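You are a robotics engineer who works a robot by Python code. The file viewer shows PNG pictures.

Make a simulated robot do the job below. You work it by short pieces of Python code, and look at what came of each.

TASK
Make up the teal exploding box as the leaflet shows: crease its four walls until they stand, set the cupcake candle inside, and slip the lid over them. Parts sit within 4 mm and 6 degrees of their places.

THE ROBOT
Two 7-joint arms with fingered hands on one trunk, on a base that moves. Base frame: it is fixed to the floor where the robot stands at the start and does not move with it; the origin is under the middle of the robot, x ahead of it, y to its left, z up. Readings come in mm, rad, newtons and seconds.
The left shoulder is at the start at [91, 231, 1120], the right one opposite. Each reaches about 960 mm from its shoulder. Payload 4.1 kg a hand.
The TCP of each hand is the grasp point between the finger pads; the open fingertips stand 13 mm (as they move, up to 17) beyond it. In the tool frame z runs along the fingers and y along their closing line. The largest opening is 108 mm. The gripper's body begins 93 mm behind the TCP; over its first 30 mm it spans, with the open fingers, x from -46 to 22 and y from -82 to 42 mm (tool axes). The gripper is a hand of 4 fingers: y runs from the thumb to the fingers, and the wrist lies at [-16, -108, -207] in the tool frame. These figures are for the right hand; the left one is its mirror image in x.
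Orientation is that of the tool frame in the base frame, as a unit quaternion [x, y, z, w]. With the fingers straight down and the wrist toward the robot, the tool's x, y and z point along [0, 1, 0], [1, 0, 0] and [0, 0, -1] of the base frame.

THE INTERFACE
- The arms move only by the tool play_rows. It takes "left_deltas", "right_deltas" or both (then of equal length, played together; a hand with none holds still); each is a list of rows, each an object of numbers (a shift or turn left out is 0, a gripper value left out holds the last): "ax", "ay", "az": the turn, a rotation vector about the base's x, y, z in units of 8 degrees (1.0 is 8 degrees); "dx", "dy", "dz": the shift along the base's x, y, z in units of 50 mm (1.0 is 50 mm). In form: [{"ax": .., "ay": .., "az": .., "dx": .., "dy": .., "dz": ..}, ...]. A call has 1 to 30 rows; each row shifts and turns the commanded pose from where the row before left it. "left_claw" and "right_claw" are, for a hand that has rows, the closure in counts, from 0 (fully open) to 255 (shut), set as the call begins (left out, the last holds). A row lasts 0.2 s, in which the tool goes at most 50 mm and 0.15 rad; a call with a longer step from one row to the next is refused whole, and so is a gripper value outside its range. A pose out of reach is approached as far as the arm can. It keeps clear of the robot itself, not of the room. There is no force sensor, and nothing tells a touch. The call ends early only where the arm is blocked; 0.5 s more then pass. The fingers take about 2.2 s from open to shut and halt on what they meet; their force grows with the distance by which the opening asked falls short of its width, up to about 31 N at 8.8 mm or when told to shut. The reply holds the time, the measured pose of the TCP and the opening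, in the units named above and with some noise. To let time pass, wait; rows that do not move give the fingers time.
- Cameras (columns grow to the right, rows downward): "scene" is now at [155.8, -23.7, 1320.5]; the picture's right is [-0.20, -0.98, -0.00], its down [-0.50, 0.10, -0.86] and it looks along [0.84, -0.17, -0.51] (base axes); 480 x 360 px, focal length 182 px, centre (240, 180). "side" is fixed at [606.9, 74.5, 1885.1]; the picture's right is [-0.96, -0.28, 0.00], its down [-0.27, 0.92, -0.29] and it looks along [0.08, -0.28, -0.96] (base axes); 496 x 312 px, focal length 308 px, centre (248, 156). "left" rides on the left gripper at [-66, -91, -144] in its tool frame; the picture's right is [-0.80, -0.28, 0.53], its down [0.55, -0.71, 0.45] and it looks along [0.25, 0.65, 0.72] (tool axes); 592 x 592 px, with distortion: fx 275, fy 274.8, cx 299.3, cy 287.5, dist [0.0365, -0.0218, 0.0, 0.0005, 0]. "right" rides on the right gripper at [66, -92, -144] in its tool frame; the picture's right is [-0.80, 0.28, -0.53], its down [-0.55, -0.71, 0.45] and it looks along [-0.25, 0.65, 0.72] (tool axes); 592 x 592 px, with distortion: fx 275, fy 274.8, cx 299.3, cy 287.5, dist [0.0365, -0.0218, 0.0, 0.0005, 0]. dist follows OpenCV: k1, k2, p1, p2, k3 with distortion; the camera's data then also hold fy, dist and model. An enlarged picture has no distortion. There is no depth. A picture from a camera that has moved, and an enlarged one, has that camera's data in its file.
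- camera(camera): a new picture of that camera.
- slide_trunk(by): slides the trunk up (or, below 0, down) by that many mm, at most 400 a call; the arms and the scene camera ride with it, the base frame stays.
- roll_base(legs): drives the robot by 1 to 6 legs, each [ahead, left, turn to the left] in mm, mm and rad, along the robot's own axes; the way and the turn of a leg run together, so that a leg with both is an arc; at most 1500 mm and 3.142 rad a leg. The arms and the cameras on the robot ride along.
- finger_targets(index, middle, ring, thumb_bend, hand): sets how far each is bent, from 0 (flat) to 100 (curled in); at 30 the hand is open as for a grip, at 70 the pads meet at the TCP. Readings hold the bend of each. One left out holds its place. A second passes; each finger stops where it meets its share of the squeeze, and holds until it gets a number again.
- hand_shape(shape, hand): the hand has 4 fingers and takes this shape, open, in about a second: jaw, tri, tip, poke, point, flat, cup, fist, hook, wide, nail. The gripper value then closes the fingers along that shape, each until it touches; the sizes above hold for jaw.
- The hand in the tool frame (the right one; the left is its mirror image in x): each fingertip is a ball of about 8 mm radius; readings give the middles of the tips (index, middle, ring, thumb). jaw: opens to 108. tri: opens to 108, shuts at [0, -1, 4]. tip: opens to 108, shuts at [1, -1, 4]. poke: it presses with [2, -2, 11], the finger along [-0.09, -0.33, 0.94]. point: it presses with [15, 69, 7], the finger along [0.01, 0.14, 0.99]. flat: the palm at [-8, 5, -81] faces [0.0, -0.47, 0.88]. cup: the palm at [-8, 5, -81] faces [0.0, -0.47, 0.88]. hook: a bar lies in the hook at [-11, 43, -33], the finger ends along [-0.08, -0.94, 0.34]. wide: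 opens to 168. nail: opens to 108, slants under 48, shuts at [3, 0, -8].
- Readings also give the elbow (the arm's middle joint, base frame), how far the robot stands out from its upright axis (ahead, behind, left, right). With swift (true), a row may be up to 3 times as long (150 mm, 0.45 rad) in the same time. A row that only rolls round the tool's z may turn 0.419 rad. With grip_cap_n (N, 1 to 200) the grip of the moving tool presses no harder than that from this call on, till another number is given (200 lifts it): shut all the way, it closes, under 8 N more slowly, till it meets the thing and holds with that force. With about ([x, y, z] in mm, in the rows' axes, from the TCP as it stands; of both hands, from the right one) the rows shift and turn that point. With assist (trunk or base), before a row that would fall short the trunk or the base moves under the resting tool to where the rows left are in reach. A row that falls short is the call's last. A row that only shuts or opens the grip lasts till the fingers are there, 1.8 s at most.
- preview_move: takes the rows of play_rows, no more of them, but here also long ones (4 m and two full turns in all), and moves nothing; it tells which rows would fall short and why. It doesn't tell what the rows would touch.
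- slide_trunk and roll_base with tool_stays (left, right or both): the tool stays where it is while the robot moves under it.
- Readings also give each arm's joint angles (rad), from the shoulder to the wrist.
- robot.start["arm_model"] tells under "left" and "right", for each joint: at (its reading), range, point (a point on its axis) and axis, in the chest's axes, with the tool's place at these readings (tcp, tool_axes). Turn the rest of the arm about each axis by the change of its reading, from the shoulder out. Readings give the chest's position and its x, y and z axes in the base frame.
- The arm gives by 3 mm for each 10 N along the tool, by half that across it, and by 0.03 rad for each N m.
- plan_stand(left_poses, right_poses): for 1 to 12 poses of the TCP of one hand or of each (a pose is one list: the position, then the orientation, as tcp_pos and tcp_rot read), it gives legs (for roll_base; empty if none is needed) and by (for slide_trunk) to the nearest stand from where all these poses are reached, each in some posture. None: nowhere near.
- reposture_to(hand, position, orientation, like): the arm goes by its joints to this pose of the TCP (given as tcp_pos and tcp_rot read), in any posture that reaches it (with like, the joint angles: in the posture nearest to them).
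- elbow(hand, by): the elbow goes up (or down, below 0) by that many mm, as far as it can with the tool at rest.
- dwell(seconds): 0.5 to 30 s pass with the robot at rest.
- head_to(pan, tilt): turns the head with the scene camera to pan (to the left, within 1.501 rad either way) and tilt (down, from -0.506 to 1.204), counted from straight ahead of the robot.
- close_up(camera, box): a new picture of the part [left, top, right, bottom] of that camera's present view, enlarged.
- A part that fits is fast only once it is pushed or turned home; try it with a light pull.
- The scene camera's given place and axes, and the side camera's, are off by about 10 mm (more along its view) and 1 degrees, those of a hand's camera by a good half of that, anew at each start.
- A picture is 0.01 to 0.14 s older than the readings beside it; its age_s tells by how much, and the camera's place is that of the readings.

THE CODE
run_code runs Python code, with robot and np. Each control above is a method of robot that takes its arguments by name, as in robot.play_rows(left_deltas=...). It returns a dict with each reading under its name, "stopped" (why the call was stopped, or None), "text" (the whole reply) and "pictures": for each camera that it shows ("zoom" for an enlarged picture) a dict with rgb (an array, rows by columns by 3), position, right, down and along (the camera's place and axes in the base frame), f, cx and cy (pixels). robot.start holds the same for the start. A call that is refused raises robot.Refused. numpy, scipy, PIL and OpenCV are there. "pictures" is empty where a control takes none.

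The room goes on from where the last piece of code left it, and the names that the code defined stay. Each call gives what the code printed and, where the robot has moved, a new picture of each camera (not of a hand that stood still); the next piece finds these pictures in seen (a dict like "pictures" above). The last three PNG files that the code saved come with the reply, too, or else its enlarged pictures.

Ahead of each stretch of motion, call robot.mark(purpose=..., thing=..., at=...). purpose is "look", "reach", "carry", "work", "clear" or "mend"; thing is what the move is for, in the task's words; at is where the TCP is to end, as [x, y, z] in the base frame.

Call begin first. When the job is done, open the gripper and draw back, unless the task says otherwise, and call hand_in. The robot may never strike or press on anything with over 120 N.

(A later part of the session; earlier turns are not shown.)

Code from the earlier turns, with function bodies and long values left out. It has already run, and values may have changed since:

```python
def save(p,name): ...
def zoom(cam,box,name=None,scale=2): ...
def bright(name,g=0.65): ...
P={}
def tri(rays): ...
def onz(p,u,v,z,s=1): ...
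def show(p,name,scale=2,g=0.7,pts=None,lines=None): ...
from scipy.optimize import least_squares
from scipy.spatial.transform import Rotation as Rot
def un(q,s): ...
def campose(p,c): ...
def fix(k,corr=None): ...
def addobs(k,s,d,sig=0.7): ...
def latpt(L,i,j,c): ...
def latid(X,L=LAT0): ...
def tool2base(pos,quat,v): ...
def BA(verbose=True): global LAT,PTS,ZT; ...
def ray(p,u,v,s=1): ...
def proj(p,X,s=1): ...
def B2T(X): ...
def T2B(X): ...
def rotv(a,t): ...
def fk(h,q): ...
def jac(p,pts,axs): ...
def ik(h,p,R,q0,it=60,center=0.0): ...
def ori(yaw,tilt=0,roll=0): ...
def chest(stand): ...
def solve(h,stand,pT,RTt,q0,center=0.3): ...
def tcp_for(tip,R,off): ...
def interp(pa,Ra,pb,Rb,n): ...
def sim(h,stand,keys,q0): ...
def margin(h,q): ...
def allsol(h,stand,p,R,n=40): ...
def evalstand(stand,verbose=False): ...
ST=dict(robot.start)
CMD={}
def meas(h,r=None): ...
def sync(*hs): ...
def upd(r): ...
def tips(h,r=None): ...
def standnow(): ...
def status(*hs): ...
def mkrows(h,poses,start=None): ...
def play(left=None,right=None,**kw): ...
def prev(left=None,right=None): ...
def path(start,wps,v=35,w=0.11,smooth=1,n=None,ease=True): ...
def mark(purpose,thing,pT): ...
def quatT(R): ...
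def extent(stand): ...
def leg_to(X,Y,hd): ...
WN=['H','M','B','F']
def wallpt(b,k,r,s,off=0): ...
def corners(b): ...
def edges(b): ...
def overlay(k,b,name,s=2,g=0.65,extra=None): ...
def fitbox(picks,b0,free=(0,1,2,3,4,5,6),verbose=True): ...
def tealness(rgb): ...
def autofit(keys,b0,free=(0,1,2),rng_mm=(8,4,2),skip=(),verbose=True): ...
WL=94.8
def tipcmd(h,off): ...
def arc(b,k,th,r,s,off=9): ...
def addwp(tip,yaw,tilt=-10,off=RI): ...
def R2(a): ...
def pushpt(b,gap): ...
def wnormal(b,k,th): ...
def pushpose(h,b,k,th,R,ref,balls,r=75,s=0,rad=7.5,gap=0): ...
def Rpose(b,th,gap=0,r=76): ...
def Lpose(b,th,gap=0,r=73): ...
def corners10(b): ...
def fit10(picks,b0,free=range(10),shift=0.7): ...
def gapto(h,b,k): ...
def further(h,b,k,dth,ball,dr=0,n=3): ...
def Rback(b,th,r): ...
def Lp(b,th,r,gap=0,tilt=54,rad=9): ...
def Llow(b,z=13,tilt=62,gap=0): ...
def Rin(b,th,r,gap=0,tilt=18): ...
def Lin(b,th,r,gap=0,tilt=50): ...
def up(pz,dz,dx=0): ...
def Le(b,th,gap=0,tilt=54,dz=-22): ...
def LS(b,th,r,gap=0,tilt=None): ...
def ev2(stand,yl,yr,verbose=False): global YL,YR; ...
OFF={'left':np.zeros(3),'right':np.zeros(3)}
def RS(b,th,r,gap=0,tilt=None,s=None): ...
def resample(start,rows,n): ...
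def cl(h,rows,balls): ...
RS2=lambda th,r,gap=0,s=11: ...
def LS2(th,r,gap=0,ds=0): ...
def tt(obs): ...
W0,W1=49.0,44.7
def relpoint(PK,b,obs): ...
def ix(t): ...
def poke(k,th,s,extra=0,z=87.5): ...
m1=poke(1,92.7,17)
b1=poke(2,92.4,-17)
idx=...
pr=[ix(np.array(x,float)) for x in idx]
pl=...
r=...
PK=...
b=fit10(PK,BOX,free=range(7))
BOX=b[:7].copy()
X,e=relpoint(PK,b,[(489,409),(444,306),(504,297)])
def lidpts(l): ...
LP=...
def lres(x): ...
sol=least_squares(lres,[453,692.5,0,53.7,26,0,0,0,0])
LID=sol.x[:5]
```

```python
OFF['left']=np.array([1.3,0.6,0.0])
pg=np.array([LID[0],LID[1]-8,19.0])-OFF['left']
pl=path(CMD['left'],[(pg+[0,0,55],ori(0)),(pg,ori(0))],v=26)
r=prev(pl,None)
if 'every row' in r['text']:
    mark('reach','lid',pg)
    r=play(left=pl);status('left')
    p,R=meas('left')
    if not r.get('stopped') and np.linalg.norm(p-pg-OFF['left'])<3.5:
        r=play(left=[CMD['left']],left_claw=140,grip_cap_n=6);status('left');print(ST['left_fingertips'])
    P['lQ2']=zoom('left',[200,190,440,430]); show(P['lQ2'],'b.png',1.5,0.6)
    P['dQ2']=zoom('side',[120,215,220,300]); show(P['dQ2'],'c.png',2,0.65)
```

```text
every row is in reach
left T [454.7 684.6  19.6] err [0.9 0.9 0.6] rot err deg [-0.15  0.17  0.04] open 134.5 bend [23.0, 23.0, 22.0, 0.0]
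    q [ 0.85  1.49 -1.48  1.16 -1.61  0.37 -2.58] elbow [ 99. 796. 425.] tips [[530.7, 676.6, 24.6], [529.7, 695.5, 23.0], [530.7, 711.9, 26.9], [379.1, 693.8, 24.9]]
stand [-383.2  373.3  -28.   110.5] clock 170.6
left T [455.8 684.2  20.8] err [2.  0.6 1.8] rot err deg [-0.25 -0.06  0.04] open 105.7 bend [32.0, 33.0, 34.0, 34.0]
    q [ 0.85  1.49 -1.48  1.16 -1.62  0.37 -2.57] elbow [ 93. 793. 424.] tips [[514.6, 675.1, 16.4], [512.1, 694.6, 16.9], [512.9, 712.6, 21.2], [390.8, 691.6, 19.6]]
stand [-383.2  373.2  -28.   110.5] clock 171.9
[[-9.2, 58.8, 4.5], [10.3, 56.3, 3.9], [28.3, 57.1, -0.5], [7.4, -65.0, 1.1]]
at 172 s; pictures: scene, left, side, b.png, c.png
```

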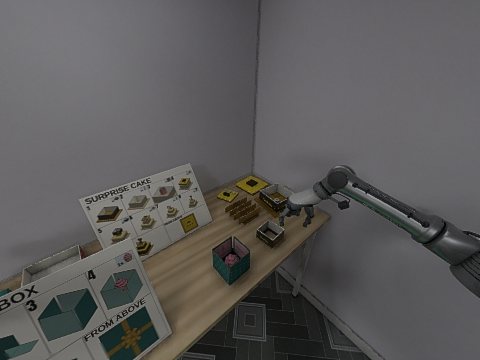

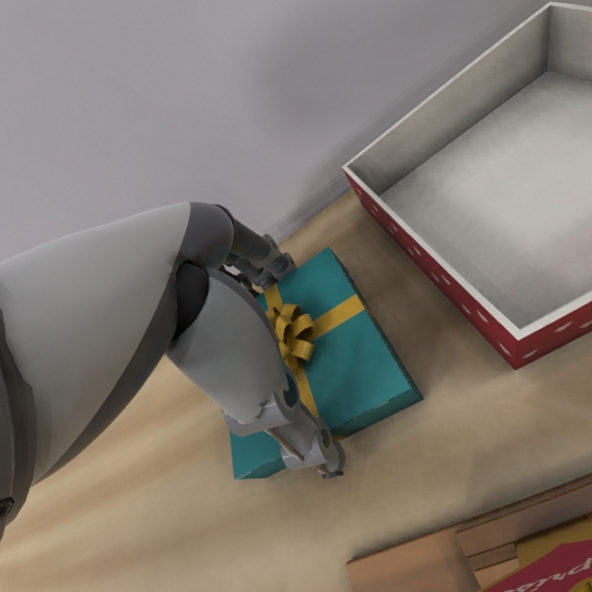

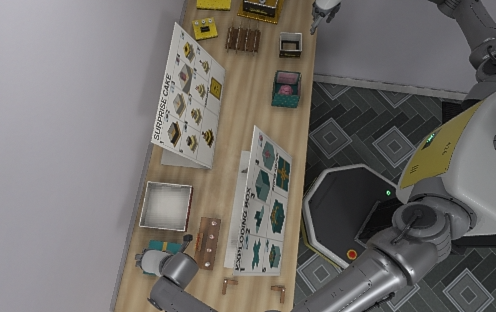

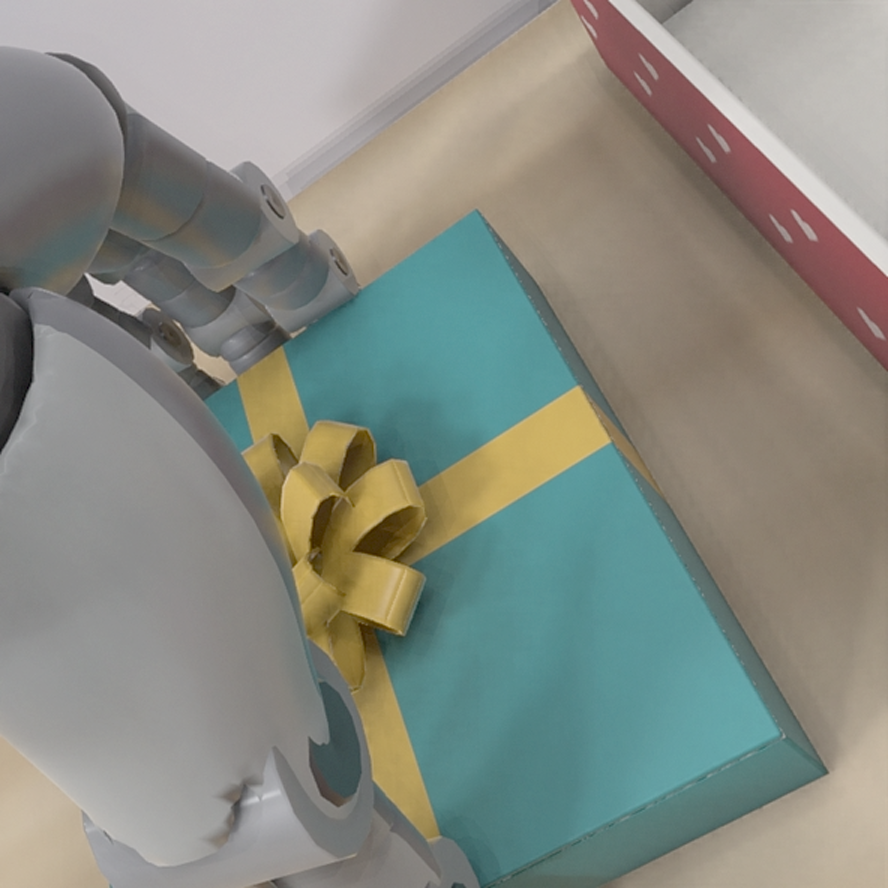

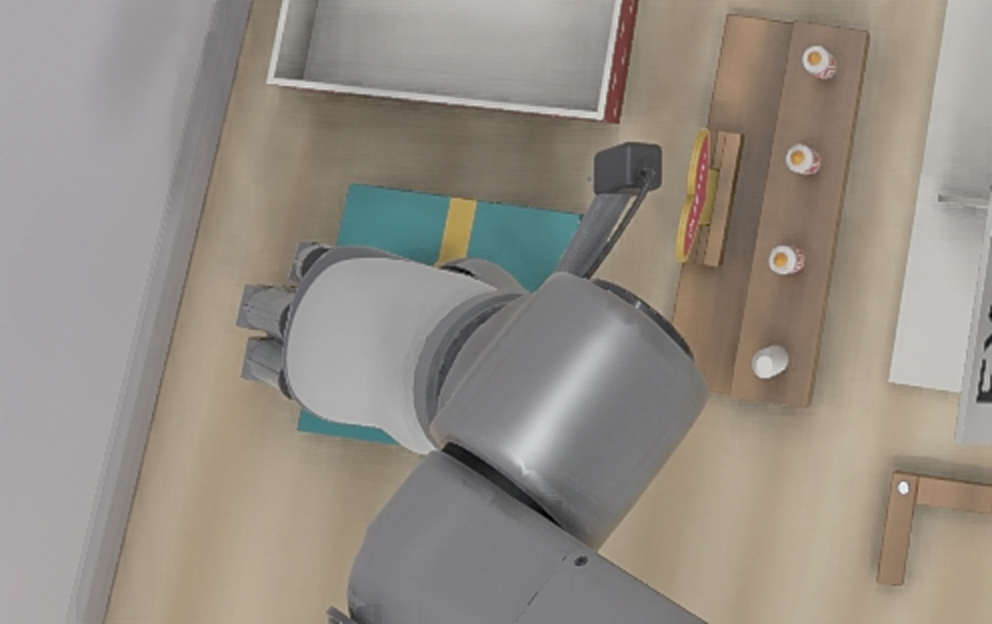

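```python
LP=[('lQ2',1.5,{'+-':(477,209),'--':(782,735),'b--':(827,772),'+0':(261,360),'0-':(596,414)})]
def lres2(x):
    c=lidpts([x[0],x[1],x[2],53.9,27.5]);p=fix('lQ2');r=[]
    for n,q in LP[0][2].items():
        X=T2B(c[n]+[0,0,x[3]]);r+=list((proj(p,X)-un(q,1.5))*((X-p['position'])@p['along'])/p['f'])
    return np.array(r)
sol=least_squares(lres2,[453,692,0,0]);print(sol.x.round(1),lres2(sol.x).round(1))
p,R=meas('left');LC0=R.T@(np.array([452.4,sol.x[1],0])-p);print('lid bottom centre in tool',LC0.round(1))
RL=ori(BOX[2]-90-sol.x[2]);OFF['left']=np.array([1.0,1.0,0.5])
ph=tcp_for([106.3,19.0,110],RL,LC0)-OFF['left']
p0,R0_=CMD['left']
pl=path(CMD['left'],[(p0+[0,0,60],R0_),(p0+[-6,-8,130],R0_),(np.array([400,590,290.]),ori(0)),(np.array([280,250,305.]),ori(1)),(np.array([150,60,225.]),RL),(ph+[0,0,35],RL),(ph,RL)],v=38,smooth=1)
print(len(pl),[p.round().tolist() for p,R in pl])
r=prev(pl[:30],None)
```

```text
[453.7 691.5   0.1   0.4] [ 0.1 -0.2 -0.1 -0.   0.  -0.  -0.1  0.1  0.1  0.1]
lid bottom centre in tool [ 7.4 -3.4 20.8]
30 [[454.0, 684.0, 37.0], [453.0, 683.0, 73.0], [451.0, 680.0, 109.0], [447.0, 673.0, 143.0], [439.0, 659.0, 175.0], [429.0, 642.0, 205.0], [419.0, 624.0, 234.0], [409.0, 605.0, 263.0], [398.0, 582.0, 284.0], [386.0, 552.0, 292.0], [374.0, 518.0, 293.0], [362.0, 484.0, 295.0], [350.0, 449.0, 296.0], [338.0, 415.0, 298.0], [326.0, 381.0, 299.0], [314.0, 347.0, 301.0], [302.0, 313.0, 302.0], [290.0, 280.0, 303.0], [276.0, 247.0, 300.0], [258.0, 218.0, 291.0], [239.0, 190.0, 280.0], [219.0, 162.0, 268.0], [200.0, 133.0, 256.0], [181.0, 105.0, 244.0], [162.0, 78.0, 231.0], [144.0, 53.0, 213.0], [126.0, 32.0, 191.0], [114.0, 16.0, 163.0], [109.0, 11.0, 141.0], [109.0, 11.0, 130.0]]
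every row is in reach
at 172 s; pictures: scene, side
```

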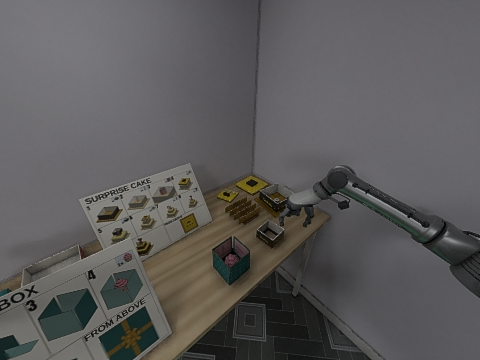

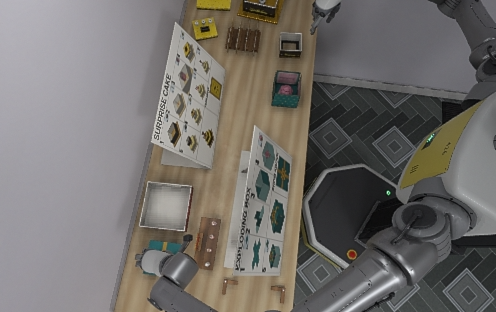

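```python
mark('carry','lid',ph+[0,0,-40])
r=play(left=pl);status('left');print(ST['left_fingertips'])
p,R=meas('left');print('lid bottom centre',(p+R@LC0).round(1))
P['rQ3']=zoom('right',[160,85,330,255]); show(P['rQ3'],'a.png',1.5,0.55)
P['lQ3']=zoom('left',[200,225,470,495]); show(P['lQ3'],'b.png',1.5,0.6)
P['sQ3']=zoom('scene',[195,215,275,295]); show(P['sQ3'],'c.png',2,0.55)
```

```text
left T [110.   11.4 128.5] err [ 1.1  0.6 -1.8] rot err deg [-0.09 -0.08 -0.22] open 101.9 bend [31.0, 34.0, 34.0, 33.0]
    q [ 1.55  0.28 -1.42  1.42 -2.18  1.67 -1.17] elbow [129. 321. 424.] tips [[170.7, 3.3, 124.3], [166.2, 23.1, 123.4], [166.9, 40.2, 127.2], [44.8, 16.7, 127.3]]
stand [-383.3  373.2  -28.   107.9] clock 179.1
[[-10.0, 60.4, 4.3], [9.9, 56.5, 5.2], [27.0, 57.8, 1.3], [7.4, -65.0, 1.1]]
lid bottom centre [106.4  18.6 107.7]
at 179 s; pictures: scene, left, side, a.png, b.png, c.png
```

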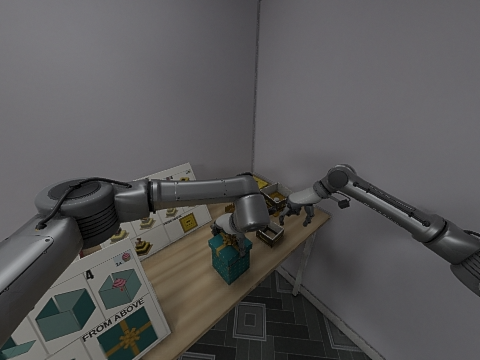

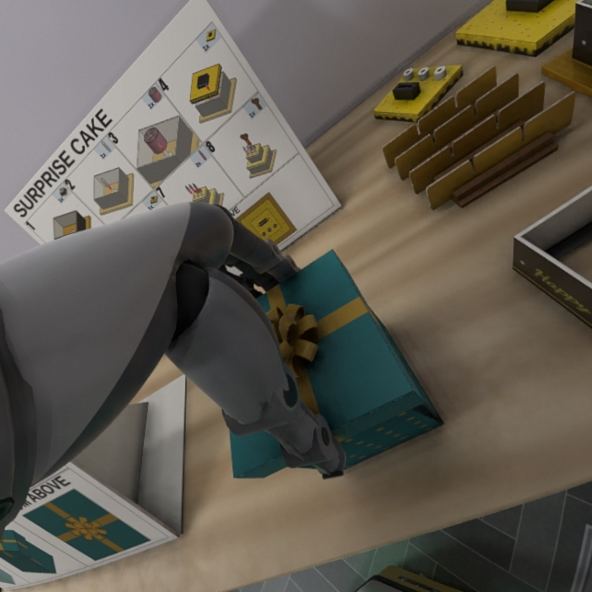

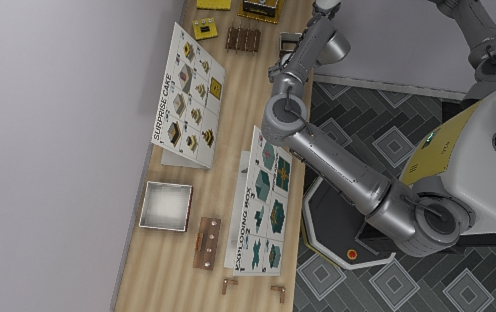

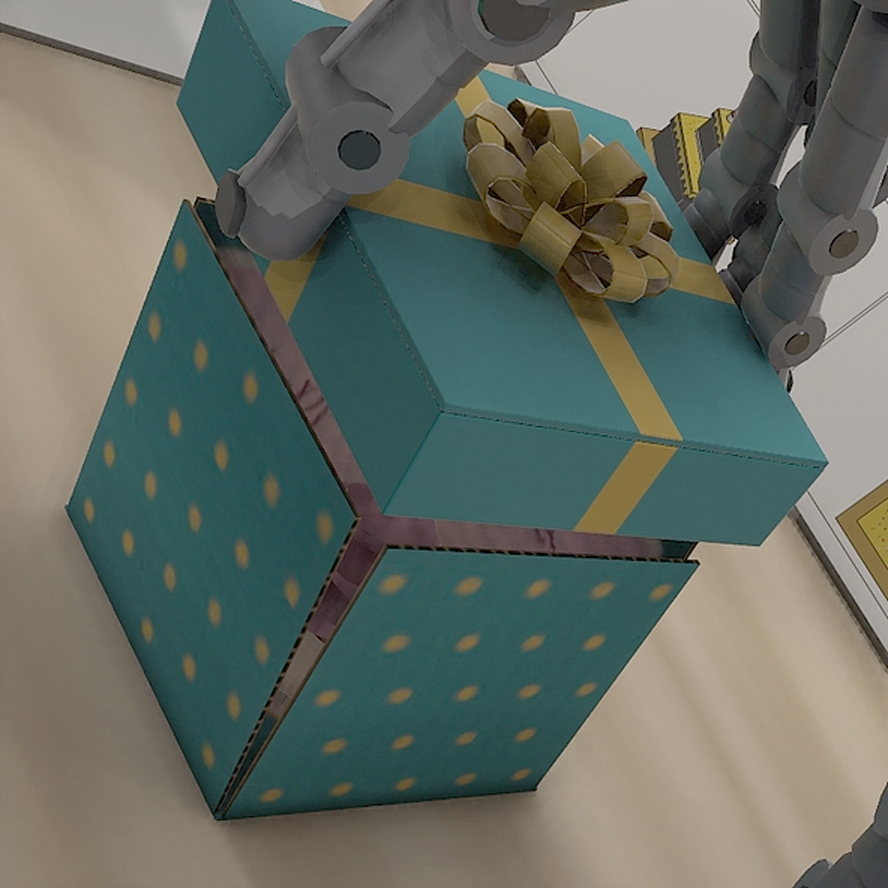

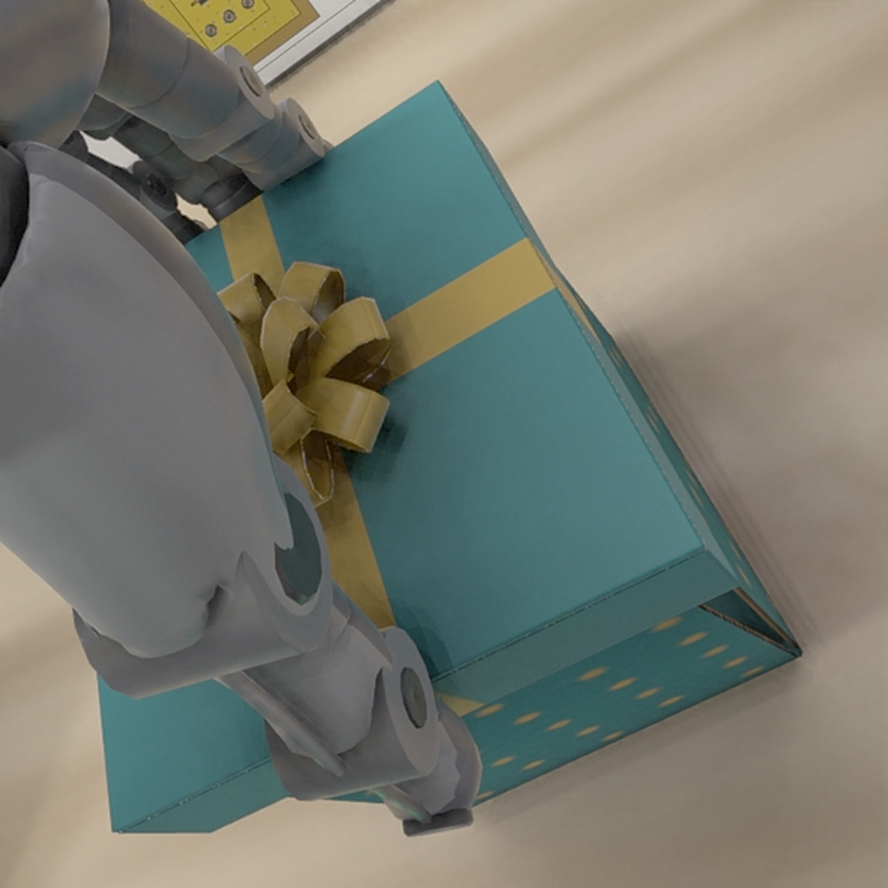

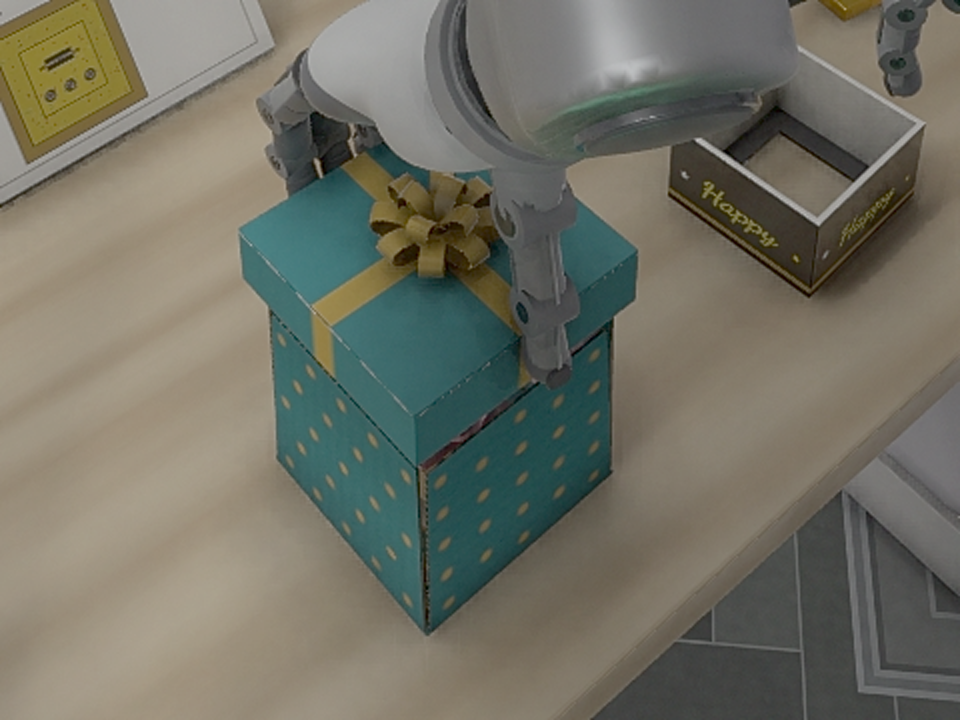

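```python
def lid6(l):
    c=np.array(l[:3]);Rl=Rot.from_euler('xyz',[l[4],l[5],l[3]],degrees=True).as_matrix();a,h=l[6],l[7];d={}
    for sx,x in (('+',1),('-',-1),('0',0)):
        for sy,y in (('+',1),('-',-1),('0',0)):
            d[sx+sy]=c+Rl@np.array([x*a,y*a,h]);d['b'+sx+sy]=c+Rl@np.array([x*a,y*a,0])
    return d
def fitlid(PK,b0,l0,boxfree=(0,1,2)):
    bf=list(boxfree);nb=len(bf)
    def res(x):
        b=np.array(b0,float);b[bf]=x[8:8+nb];c=dict(corners(b));c.update(lid6(x[:8]));r=[]
        for i,(k,s,d) in enumerate(PK):
            p=fix(k);sh=x[8+nb+2*i:10+nb+2*i]
            for n,q in d.items():
                X=T2B(c[n]);r+=list(((proj(p,X)-un(q,s))*((X-p['position'])@p['along'])/p['f']-sh)/0.5)
        return np.concatenate([r,(x[6:8]-[53.9,27.5])/0.5,x[8+nb:]/1.0])
    sol=least_squares(res,np.concatenate([l0,np.array(b0)[bf],np.zeros(2*len(PK))]),loss='soft_l1')
    b=np.array(b0,float);b[bf]=sol.x[8:8+nb];l=sol.x[:8]
    print('lid',l.round(1),'box',b.round(1),'shifts',sol.x[8+nb:].round(1));print('  res',(res(sol.x)*.5).round(1))
    Rl=Rot.from_euler('xyz',[l[4],l[5],l[3]],degrees=True).as_matrix()
    for k,n in enumerate(WN):
        g=[]
        for s in (-W1,W1):
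            q=Rl.T@(wallpt(b,k,WL,s,0.6)-l[:3]);g.append((round(52.4-abs(q[1 if k%2==0 else 0]),1),round(q[2],1)))
        print('  ',n,'(gap, height in lid)',g)
    return l,b
PK=[('rQ3',1.5,{'--':(442,411),'+-':(828,463),'++':(627,121),'b--':(383,514),'b+-':(760,545),'b-+':(177,103),'M-':(188,200),'HM':(66,508),'MB':(218,819),'BF':(537,790),'M+':(358,516),'B-':(385,547),'B+':(698,562),'H+':(197,199)}),
('lQ3',1.5,{'+-':(439,80),'--':(705,547),'b--':(741,586),'-+':(113,832),'b-+':(212,833),'MB':(802,654)}),
('sQ3',2,{'++':(239,229),'-+':(414,415),'--':(637,250),'b++':(243,280),'b-+':(416,468),'b--':(636,299),'HM':(428,634),'FH':(276,459),'MB':(612,473)})]
l,b=fitlid(PK,BOX,[106.4,18.6,107.7,2,0,0,53.9,27.5])
```

```text
lid [105.8  19.8 108.5   1.8   2.2   0.9  53.8  27.5] box [103.7  21.9  92.1  92.1  91.   88.3  89.9] shifts [-0.9  1.9  0.2  1.5  0.7  0.6]
  res [ 0.7 -1.2  0.2  0.1  0.2  0.   0.1 -0.2 -0.2  0.2  0.1 -0.  -0.4  0.5  1.3  0.8 -0.1 -0.7 -1.4 -0.7 -0.2  0.4 -0.1 -0.1 -0.2 -0.1 -0.   0.6 -0.   0.3  0.2
  0.   0.1 -0.2  0.3  0.3  0.1  0.1 -0.9 -0.2 -0.4  0.1  0.2  0.2  0.4  0.1  0.  -0.3 -0.  -0.2 -0.5  0.6  0.2 -0.2  2.2 -0.2 -0.6  0.1 -0.1 -0.  -0.5  1.
  0.1  0.7  0.4  0.3]
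   H (gap, height in lid) [(np.float64(4.2), np.float64(-14.8)), (np.float64(4.8), np.float64(-16.2))]
   M (gap, height in lid) [(np.float64(2.1), np.float64(-16.1)), (np.float64(2.7), np.float64(-12.6))]
   B (gap, height in lid) [(np.float64(1.2), np.float64(-12.3)), (np.float64(1.8), np.float64(-10.9))]
   F (gap, height in lid) [(np.float64(3.9), np.float64(-11.1)), (np.float64(4.5), np.float64(-14.6))]
at 179 s; pictures: none, as the robot has not moved
```

```python
def movelid(l,target,yaw,n,base=None):
    Rl=Rot.from_euler('xyz',[l[4],l[5],l[3]],degrees=True).as_matrix();dR=Rot.from_euler('z',yaw,degrees=True).as_matrix()@Rl.T
    pm,Rm=meas('left');p,R=CMD['left']
    pn=np.array(target)+dR@(pm-l[:3])
    return resample(CMD['left'],[(p+pn-pm,dR@R)],n)
pl=movelid(l,[b[0]+1.0,b[1]-3.1,99.5],b[2]-90,3)
mark('carry','lid',pl[-1][0]+[0,0,-30])
r=play(left=pl);status('left');print(ST['left_fingertips'])
P['rQ4']=zoom('right',[160,85,330,255]); show(P['rQ4'],'a.png',1.5,0.55)
P['lQ4']=zoom('left',[200,225,470,495]); show(P['lQ4'],'b.png',1.5,0.6)
P['sQ4']=zoom('scene',[200,225,270,290]); show(P['sQ4'],'c.png',2.4,0.55)
```

```text
left T [108.   11.9 119.9] err [ 0.4  1.3 -1.7] rot err deg [ 0.12  0.07 -0.09] open 101.9 bend [31.0, 34.0, 34.0, 33.0]
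    q [ 1.53  0.28 -1.43  1.45 -2.21  1.66 -1.12] elbow [129. 324. 419.] tips [[168.8, 4.2, 116.9], [163.3, 23.2, 116.4], [163.9, 41.1, 119.2], [42.8, 16.6, 117.6]]
stand [-383.2  373.3  -28.   107.9] clock 180.2
[[-10.0, 60.4, 4.3], [9.2, 55.7, 4.0], [27.0, 57.0, 0.6], [7.4, -65.0, 1.1]]
at 180 s; pictures: scene, left, side, a.png, b.png, c.png
```

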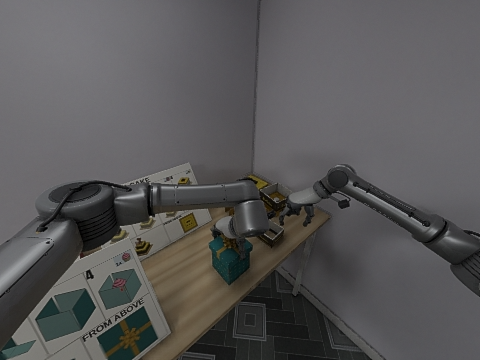

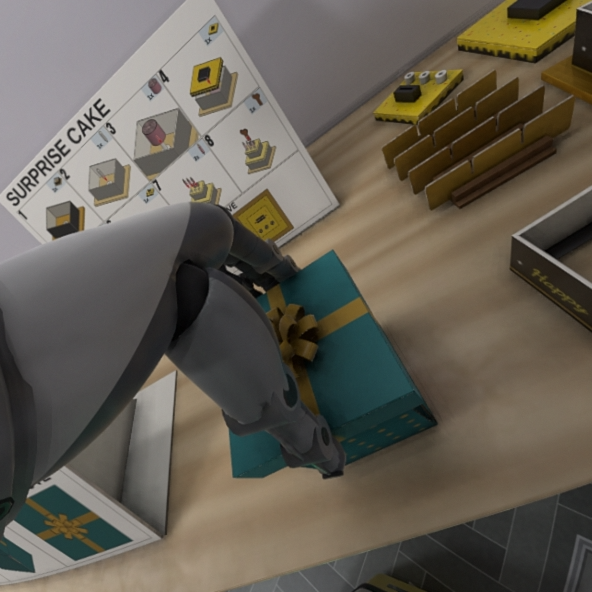

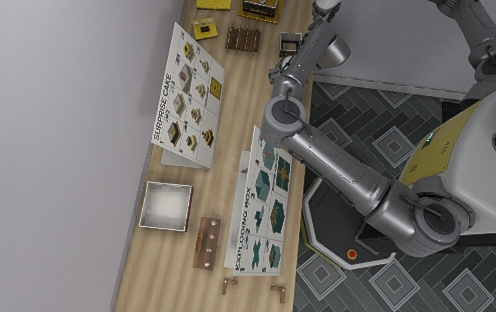

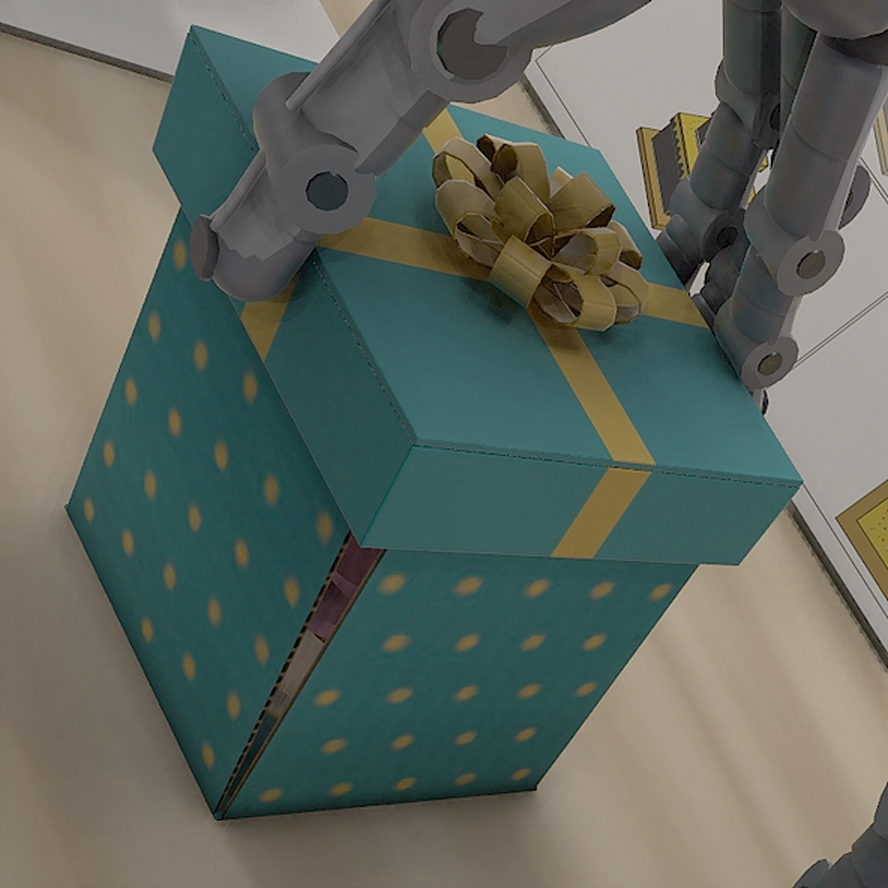

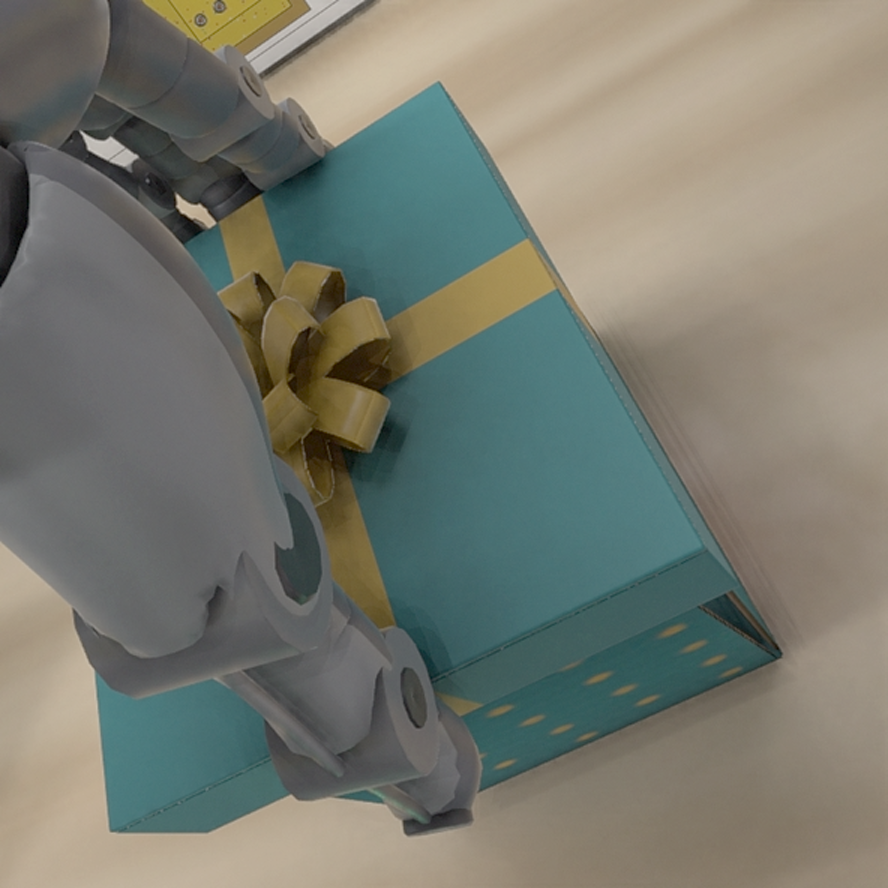

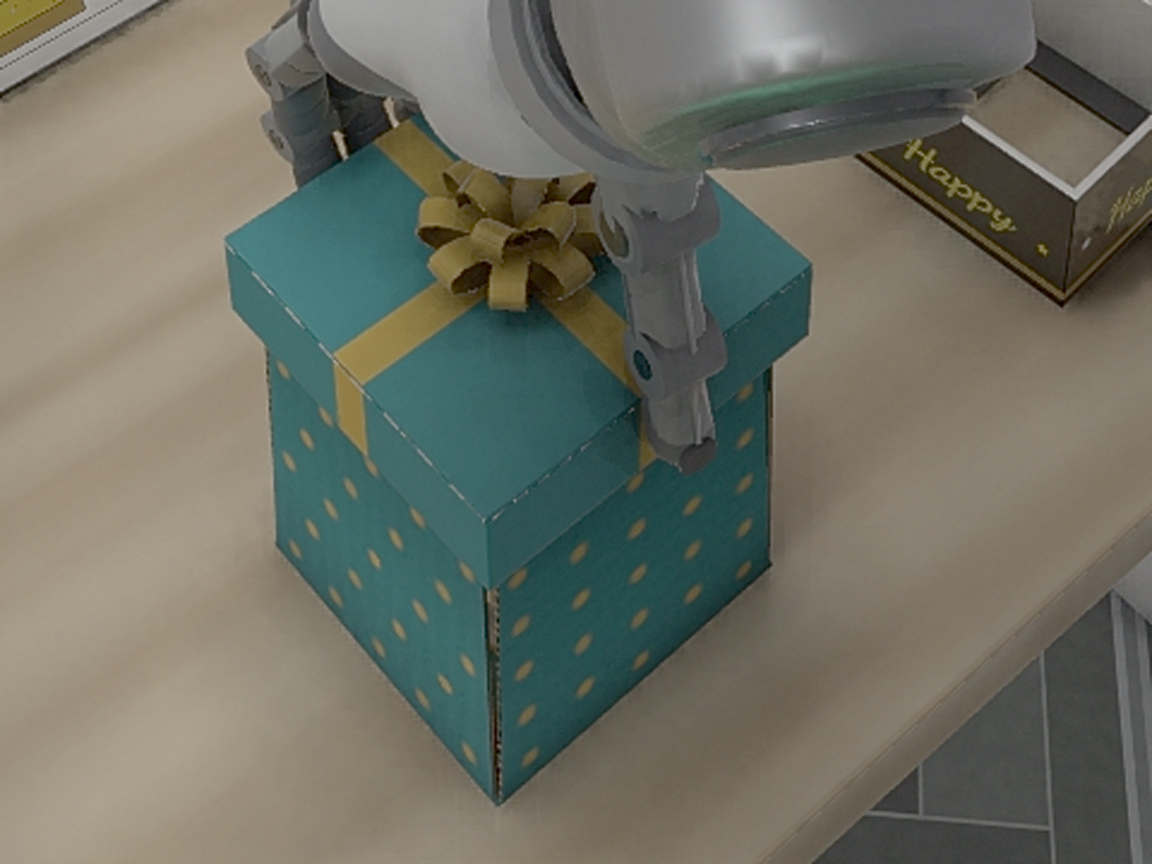

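```python
RB={'M-':(188,200),'HM':(66,508),'MB':(218,819),'BF':(537,790),'M+':(358,516),'B-':(385,547),'B+':(698,562),'H+':(197,199)}
PK=[('rQ4',1.5,{'--':(415,444),'+-':(804,483),'++':(597,149),'-+':(191,24),'b--':(361,547),'b+-':(738,566),'b-+':(152,150),**RB}),
('lQ4',1.5,{'+-':(440,81),'--':(706,548),'b--':(741,586),'-+':(110,831),'b-+':(209,833),'MB':(782,656)}),
('sQ4',2.4,{'++':(224,240),'-+':(486,521),'--':(812,265),'b++':(232,307),'b-+':(488,589),'b--':(808,332),'HM':(498,806),'FH':(275,544),'MB':(771,565)})]
l,b=fitlid(PK,BOX,[105,19,99.5,2,0,0,53.9,27.5])
```

```text
lid [104.4  20.5  99.6   2.2   1.1   0.   53.9  27.3] box [104.1  22.5  92.1  92.1  91.   88.3  89.9] shifts [-0.8  1.3  1.1  1.9  0.2  0.9]
  res [ 0.3 -0.6 -0.2 -0.   0.5  0.3  0.1  0.4 -0.  -0.   0.1 -0.4  0.3 -0.1 -0.4  0.5  1.4  0.8 -0.1 -0.8 -1.4 -0.8 -0.2  0.4 -0.2 -0.1 -0.3 -0.1  0.   0.7  0.1
  0.   0.4  0.   0.  -0.   0.3  0.5 -0.1  0.1 -0.7 -0.2 -0.2 -0.5  0.1 -0.4  0.1 -0.1 -0.2  0.4  0.2  0.5 -0.1  0.8  0.3 -0.9  1.9  0.  -0.8  0.3 -0.  -0.2
 -0.4  0.7  0.6  0.9  0.1  0.4]
   H (gap, height in lid) [(np.float64(4.2), np.float64(-5.5)), (np.float64(4.1), np.float64(-5.5))]
   M (gap, height in lid) [(np.float64(4.1), np.float64(-5.5)), (np.float64(3.9), np.float64(-3.8))]
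   B (gap, height in lid) [(np.float64(1.8), np.float64(-3.7)), (np.float64(1.7), np.float64(-3.6))]
   F (gap, height in lid) [(np.float64(2.7), np.float64(-3.7)), (np.float64(2.5), np.float64(-5.4))]
at 180 s; pictures: none, as the robot has not moved
```

```python
e1=movelid(l,[b[0]+0.9,b[1]-3.1,97.5],b[2]-90,1)[-1]
pl=[e1]+[(e1[0]+[0,0,-d],e1[1]) for d in (3,7,11.5)]
r=play(left=pl);status('left');print(ST['left_fingertips'])
P['rQ5']=zoom('right',[160,85,330,255]); show(P['rQ5'],'a.png',1.5,0.55)
P['lQ5']=zoom('left',[200,225,470,495]); show(P['lQ5'],'b.png',1.5,0.6)
P['sQ5']=zoom('scene',[200,225,270,290]); show(P['sQ5'],'c.png',2.4,0.55)
```

```text
left T [109.1  11.2 109.4] err [1.  1.3 1.2] rot err deg [0.06 0.2  0.08] open 101.9 bend [31.0, 34.0, 34.0, 33.0]
    q [ 1.51  0.28 -1.44  1.45 -2.23  1.64 -1.09] elbow [133. 324. 412.] tips [[169.9, 3.5, 106.5], [164.4, 22.5, 105.6], [164.9, 40.5, 108.0], [43.9, 15.8, 107.0]]
stand [-383.2  373.2  -28.   107.9] clock 181.5
[[-10.0, 60.4, 4.3], [9.2, 55.7, 4.0], [27.0, 57.0, 0.6], [7.4, -65.0, 1.1]]
at 182 s; pictures: scene, left, side, a.png, b.png, c.png
```

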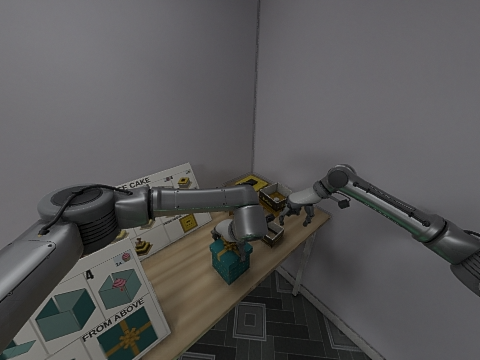

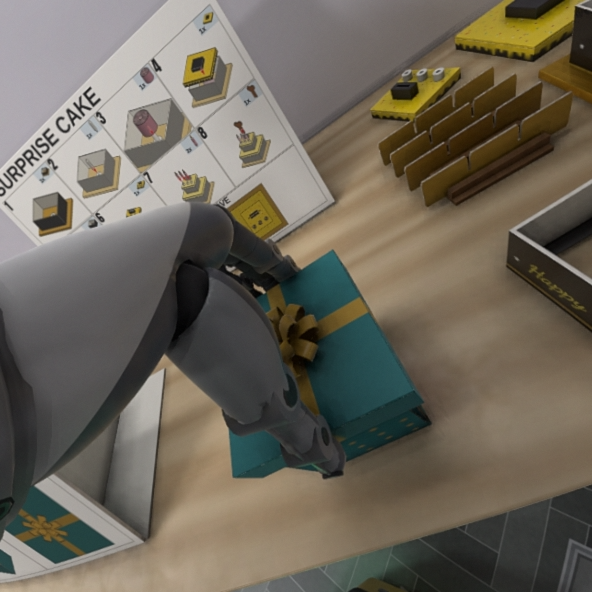

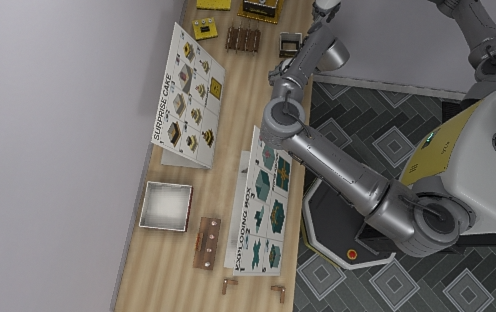

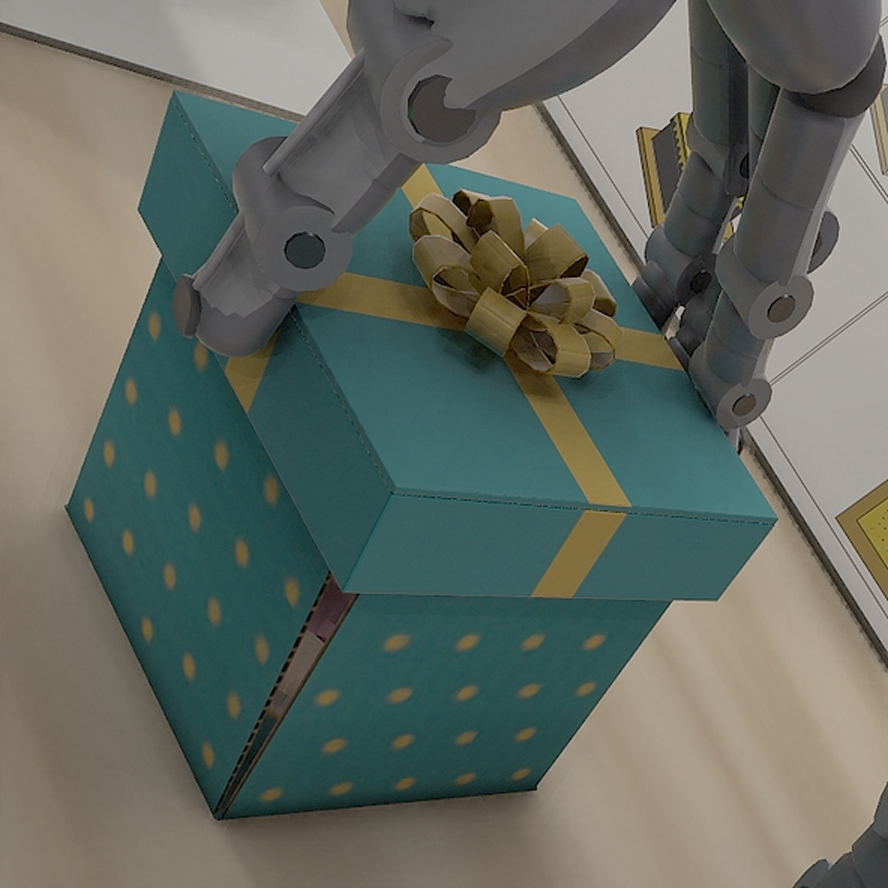

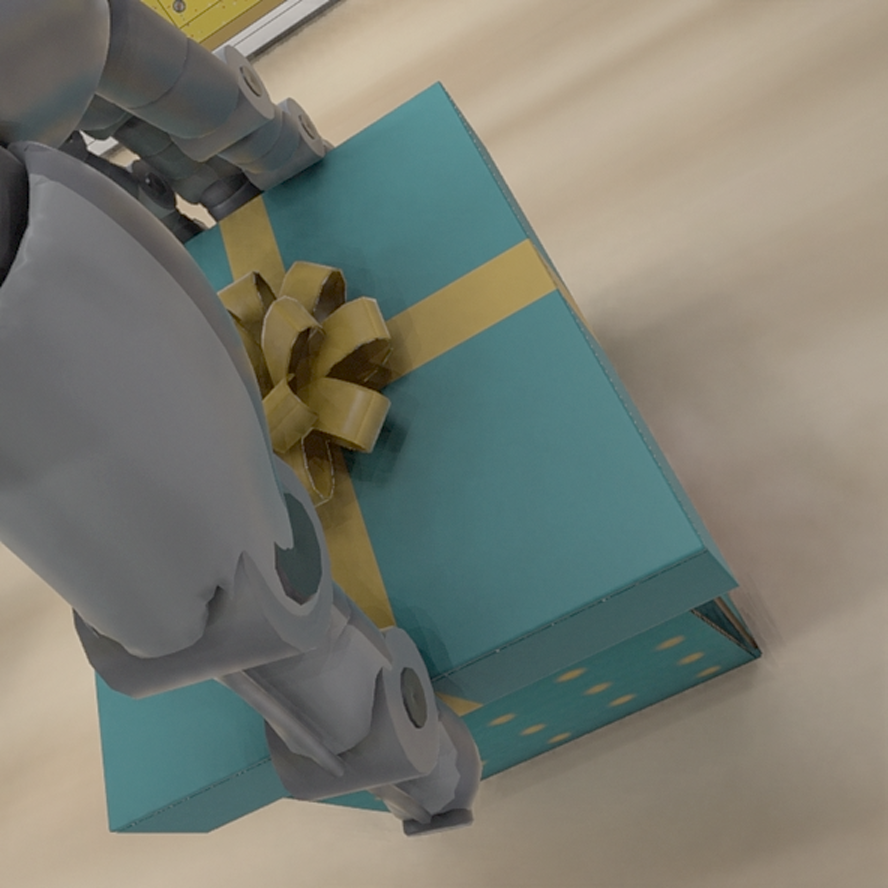

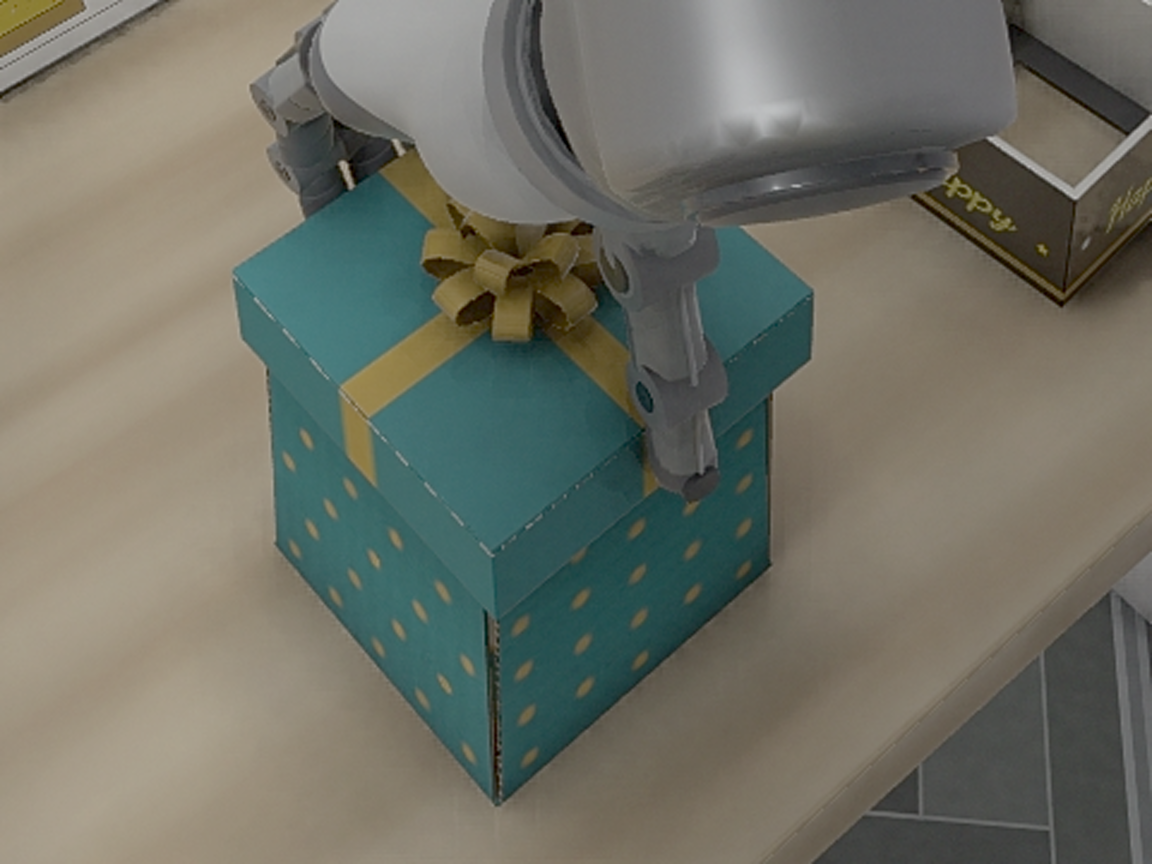

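```python
PK=[('rQ5',1.5,{'--':(392,493),'+-':(777,521),'++':(574,198),'-+':(174,91),'b--':(343,593),'b+-':(717,601),'b-+':(138,210),**RB}),
('lQ5',1.5,{'+-':(440,81),'--':(706,548),'b--':(738,585),'-+':(110,831),'b-+':(209,833),'MB':(762,655)}),
('sQ5',2.4,{'++':(232,272),'-+':(492,555),'--':(814,290),'b++':(241,338),'b-+':(496,620),'b--':(811,357),'HM':(498,806),'FH':(275,544),'MB':(771,565)})]
l,b=fitlid(PK,BOX,[105,19,88,2,0,0,53.9,27.5])
```

```text
lid [104.4  18.4  87.2   2.2  -0.1  -0.   53.9  27.3] box [104.1  21.8  92.1  92.1  91.   88.3  89.9] shifts [-0.6  1.9 -0.3  2.5  0.6  0.6]
  res [ 0.6 -0.4  0.2 -0.1  0.3  0.5 -0.1  0.2  0.  -0.  -0.  -0.1  0.2 -0.1 -0.4  0.4  1.4  0.7 -0.1 -0.8 -1.4 -0.8 -0.2  0.4 -0.2 -0.1 -0.3 -0.1 -0.   0.6 -0.2
  0.   0.3 -0.1  0.3  0.   0.2  0.5 -0.2  0.1 -1.  -0.2 -0.2 -0.2  0.1 -0.7 -0.1  0.5 -0.   0.2  0.1  0.2 -0.2  0.7  0.5 -1.1  2.1 -0.1 -0.7  0.2 -0.  -0.2
 -0.3  0.9 -0.1  1.3  0.3  0.3]
   H (gap, height in lid) [(np.float64(2.8), np.float64(7.8)), (np.float64(2.6), np.float64(7.8))]
   M (gap, height in lid) [(np.float64(4.2), np.float64(7.9)), (np.float64(3.9), np.float64(7.8))]
   B (gap, height in lid) [(np.float64(3.3), np.float64(7.7)), (np.float64(3.1), np.float64(7.7))]
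   F (gap, height in lid) [(np.float64(2.7), np.float64(7.8)), (np.float64(2.4), np.float64(7.9))]
at 182 s; pictures: none, as the robot has not moved
```

```python
p,R=CMD['left']
pl=[(p+np.array(d),R) for d in ([-0.1,1.0,-4.5],[-0.2,2.2,-9.5],[-0.3,2.9,-13.5],[-0.3,2.9,-16.5],[-0.3,2.9,-18.6])]
r=play(left=pl);status('left');print(ST['left_fingertips'])
P['rQ6']=zoom('right',[160,85,330,255]); show(P['rQ6'],'a.png',1.5,0.55)
P['lQ6']=zoom('left',[200,225,470,495]); show(P['lQ6'],'b.png',1.5,0.6)
P['sQ6']=zoom('scene',[200,225,270,290]); show(P['sQ6'],'c.png',2.4,0.55)
```

```text
left T [110.1  14.3  90.9] err [2.2 1.5 1.3] rot err deg [ 0.06  0.19 -0.08] open 100.5 bend [32.0, 34.0, 34.0, 33.0]
    q [ 1.47  0.27 -1.45  1.44 -2.27  1.63 -1.09] elbow [130. 327. 397.] tips [[169.3, 7.4, 88.0], [165.4, 25.4, 87.1], [165.9, 43.4, 89.5], [44.9, 19.0, 88.5]]
stand [-383.3  373.3  -28.   110.8] clock 183.0
[[-9.0, 58.9, 4.2], [9.2, 55.7, 4.0], [27.0, 56.9, 0.6], [7.4, -65.0, 1.1]]
at 183 s; pictures: scene, left, side, a.png, b.png, c.png
```

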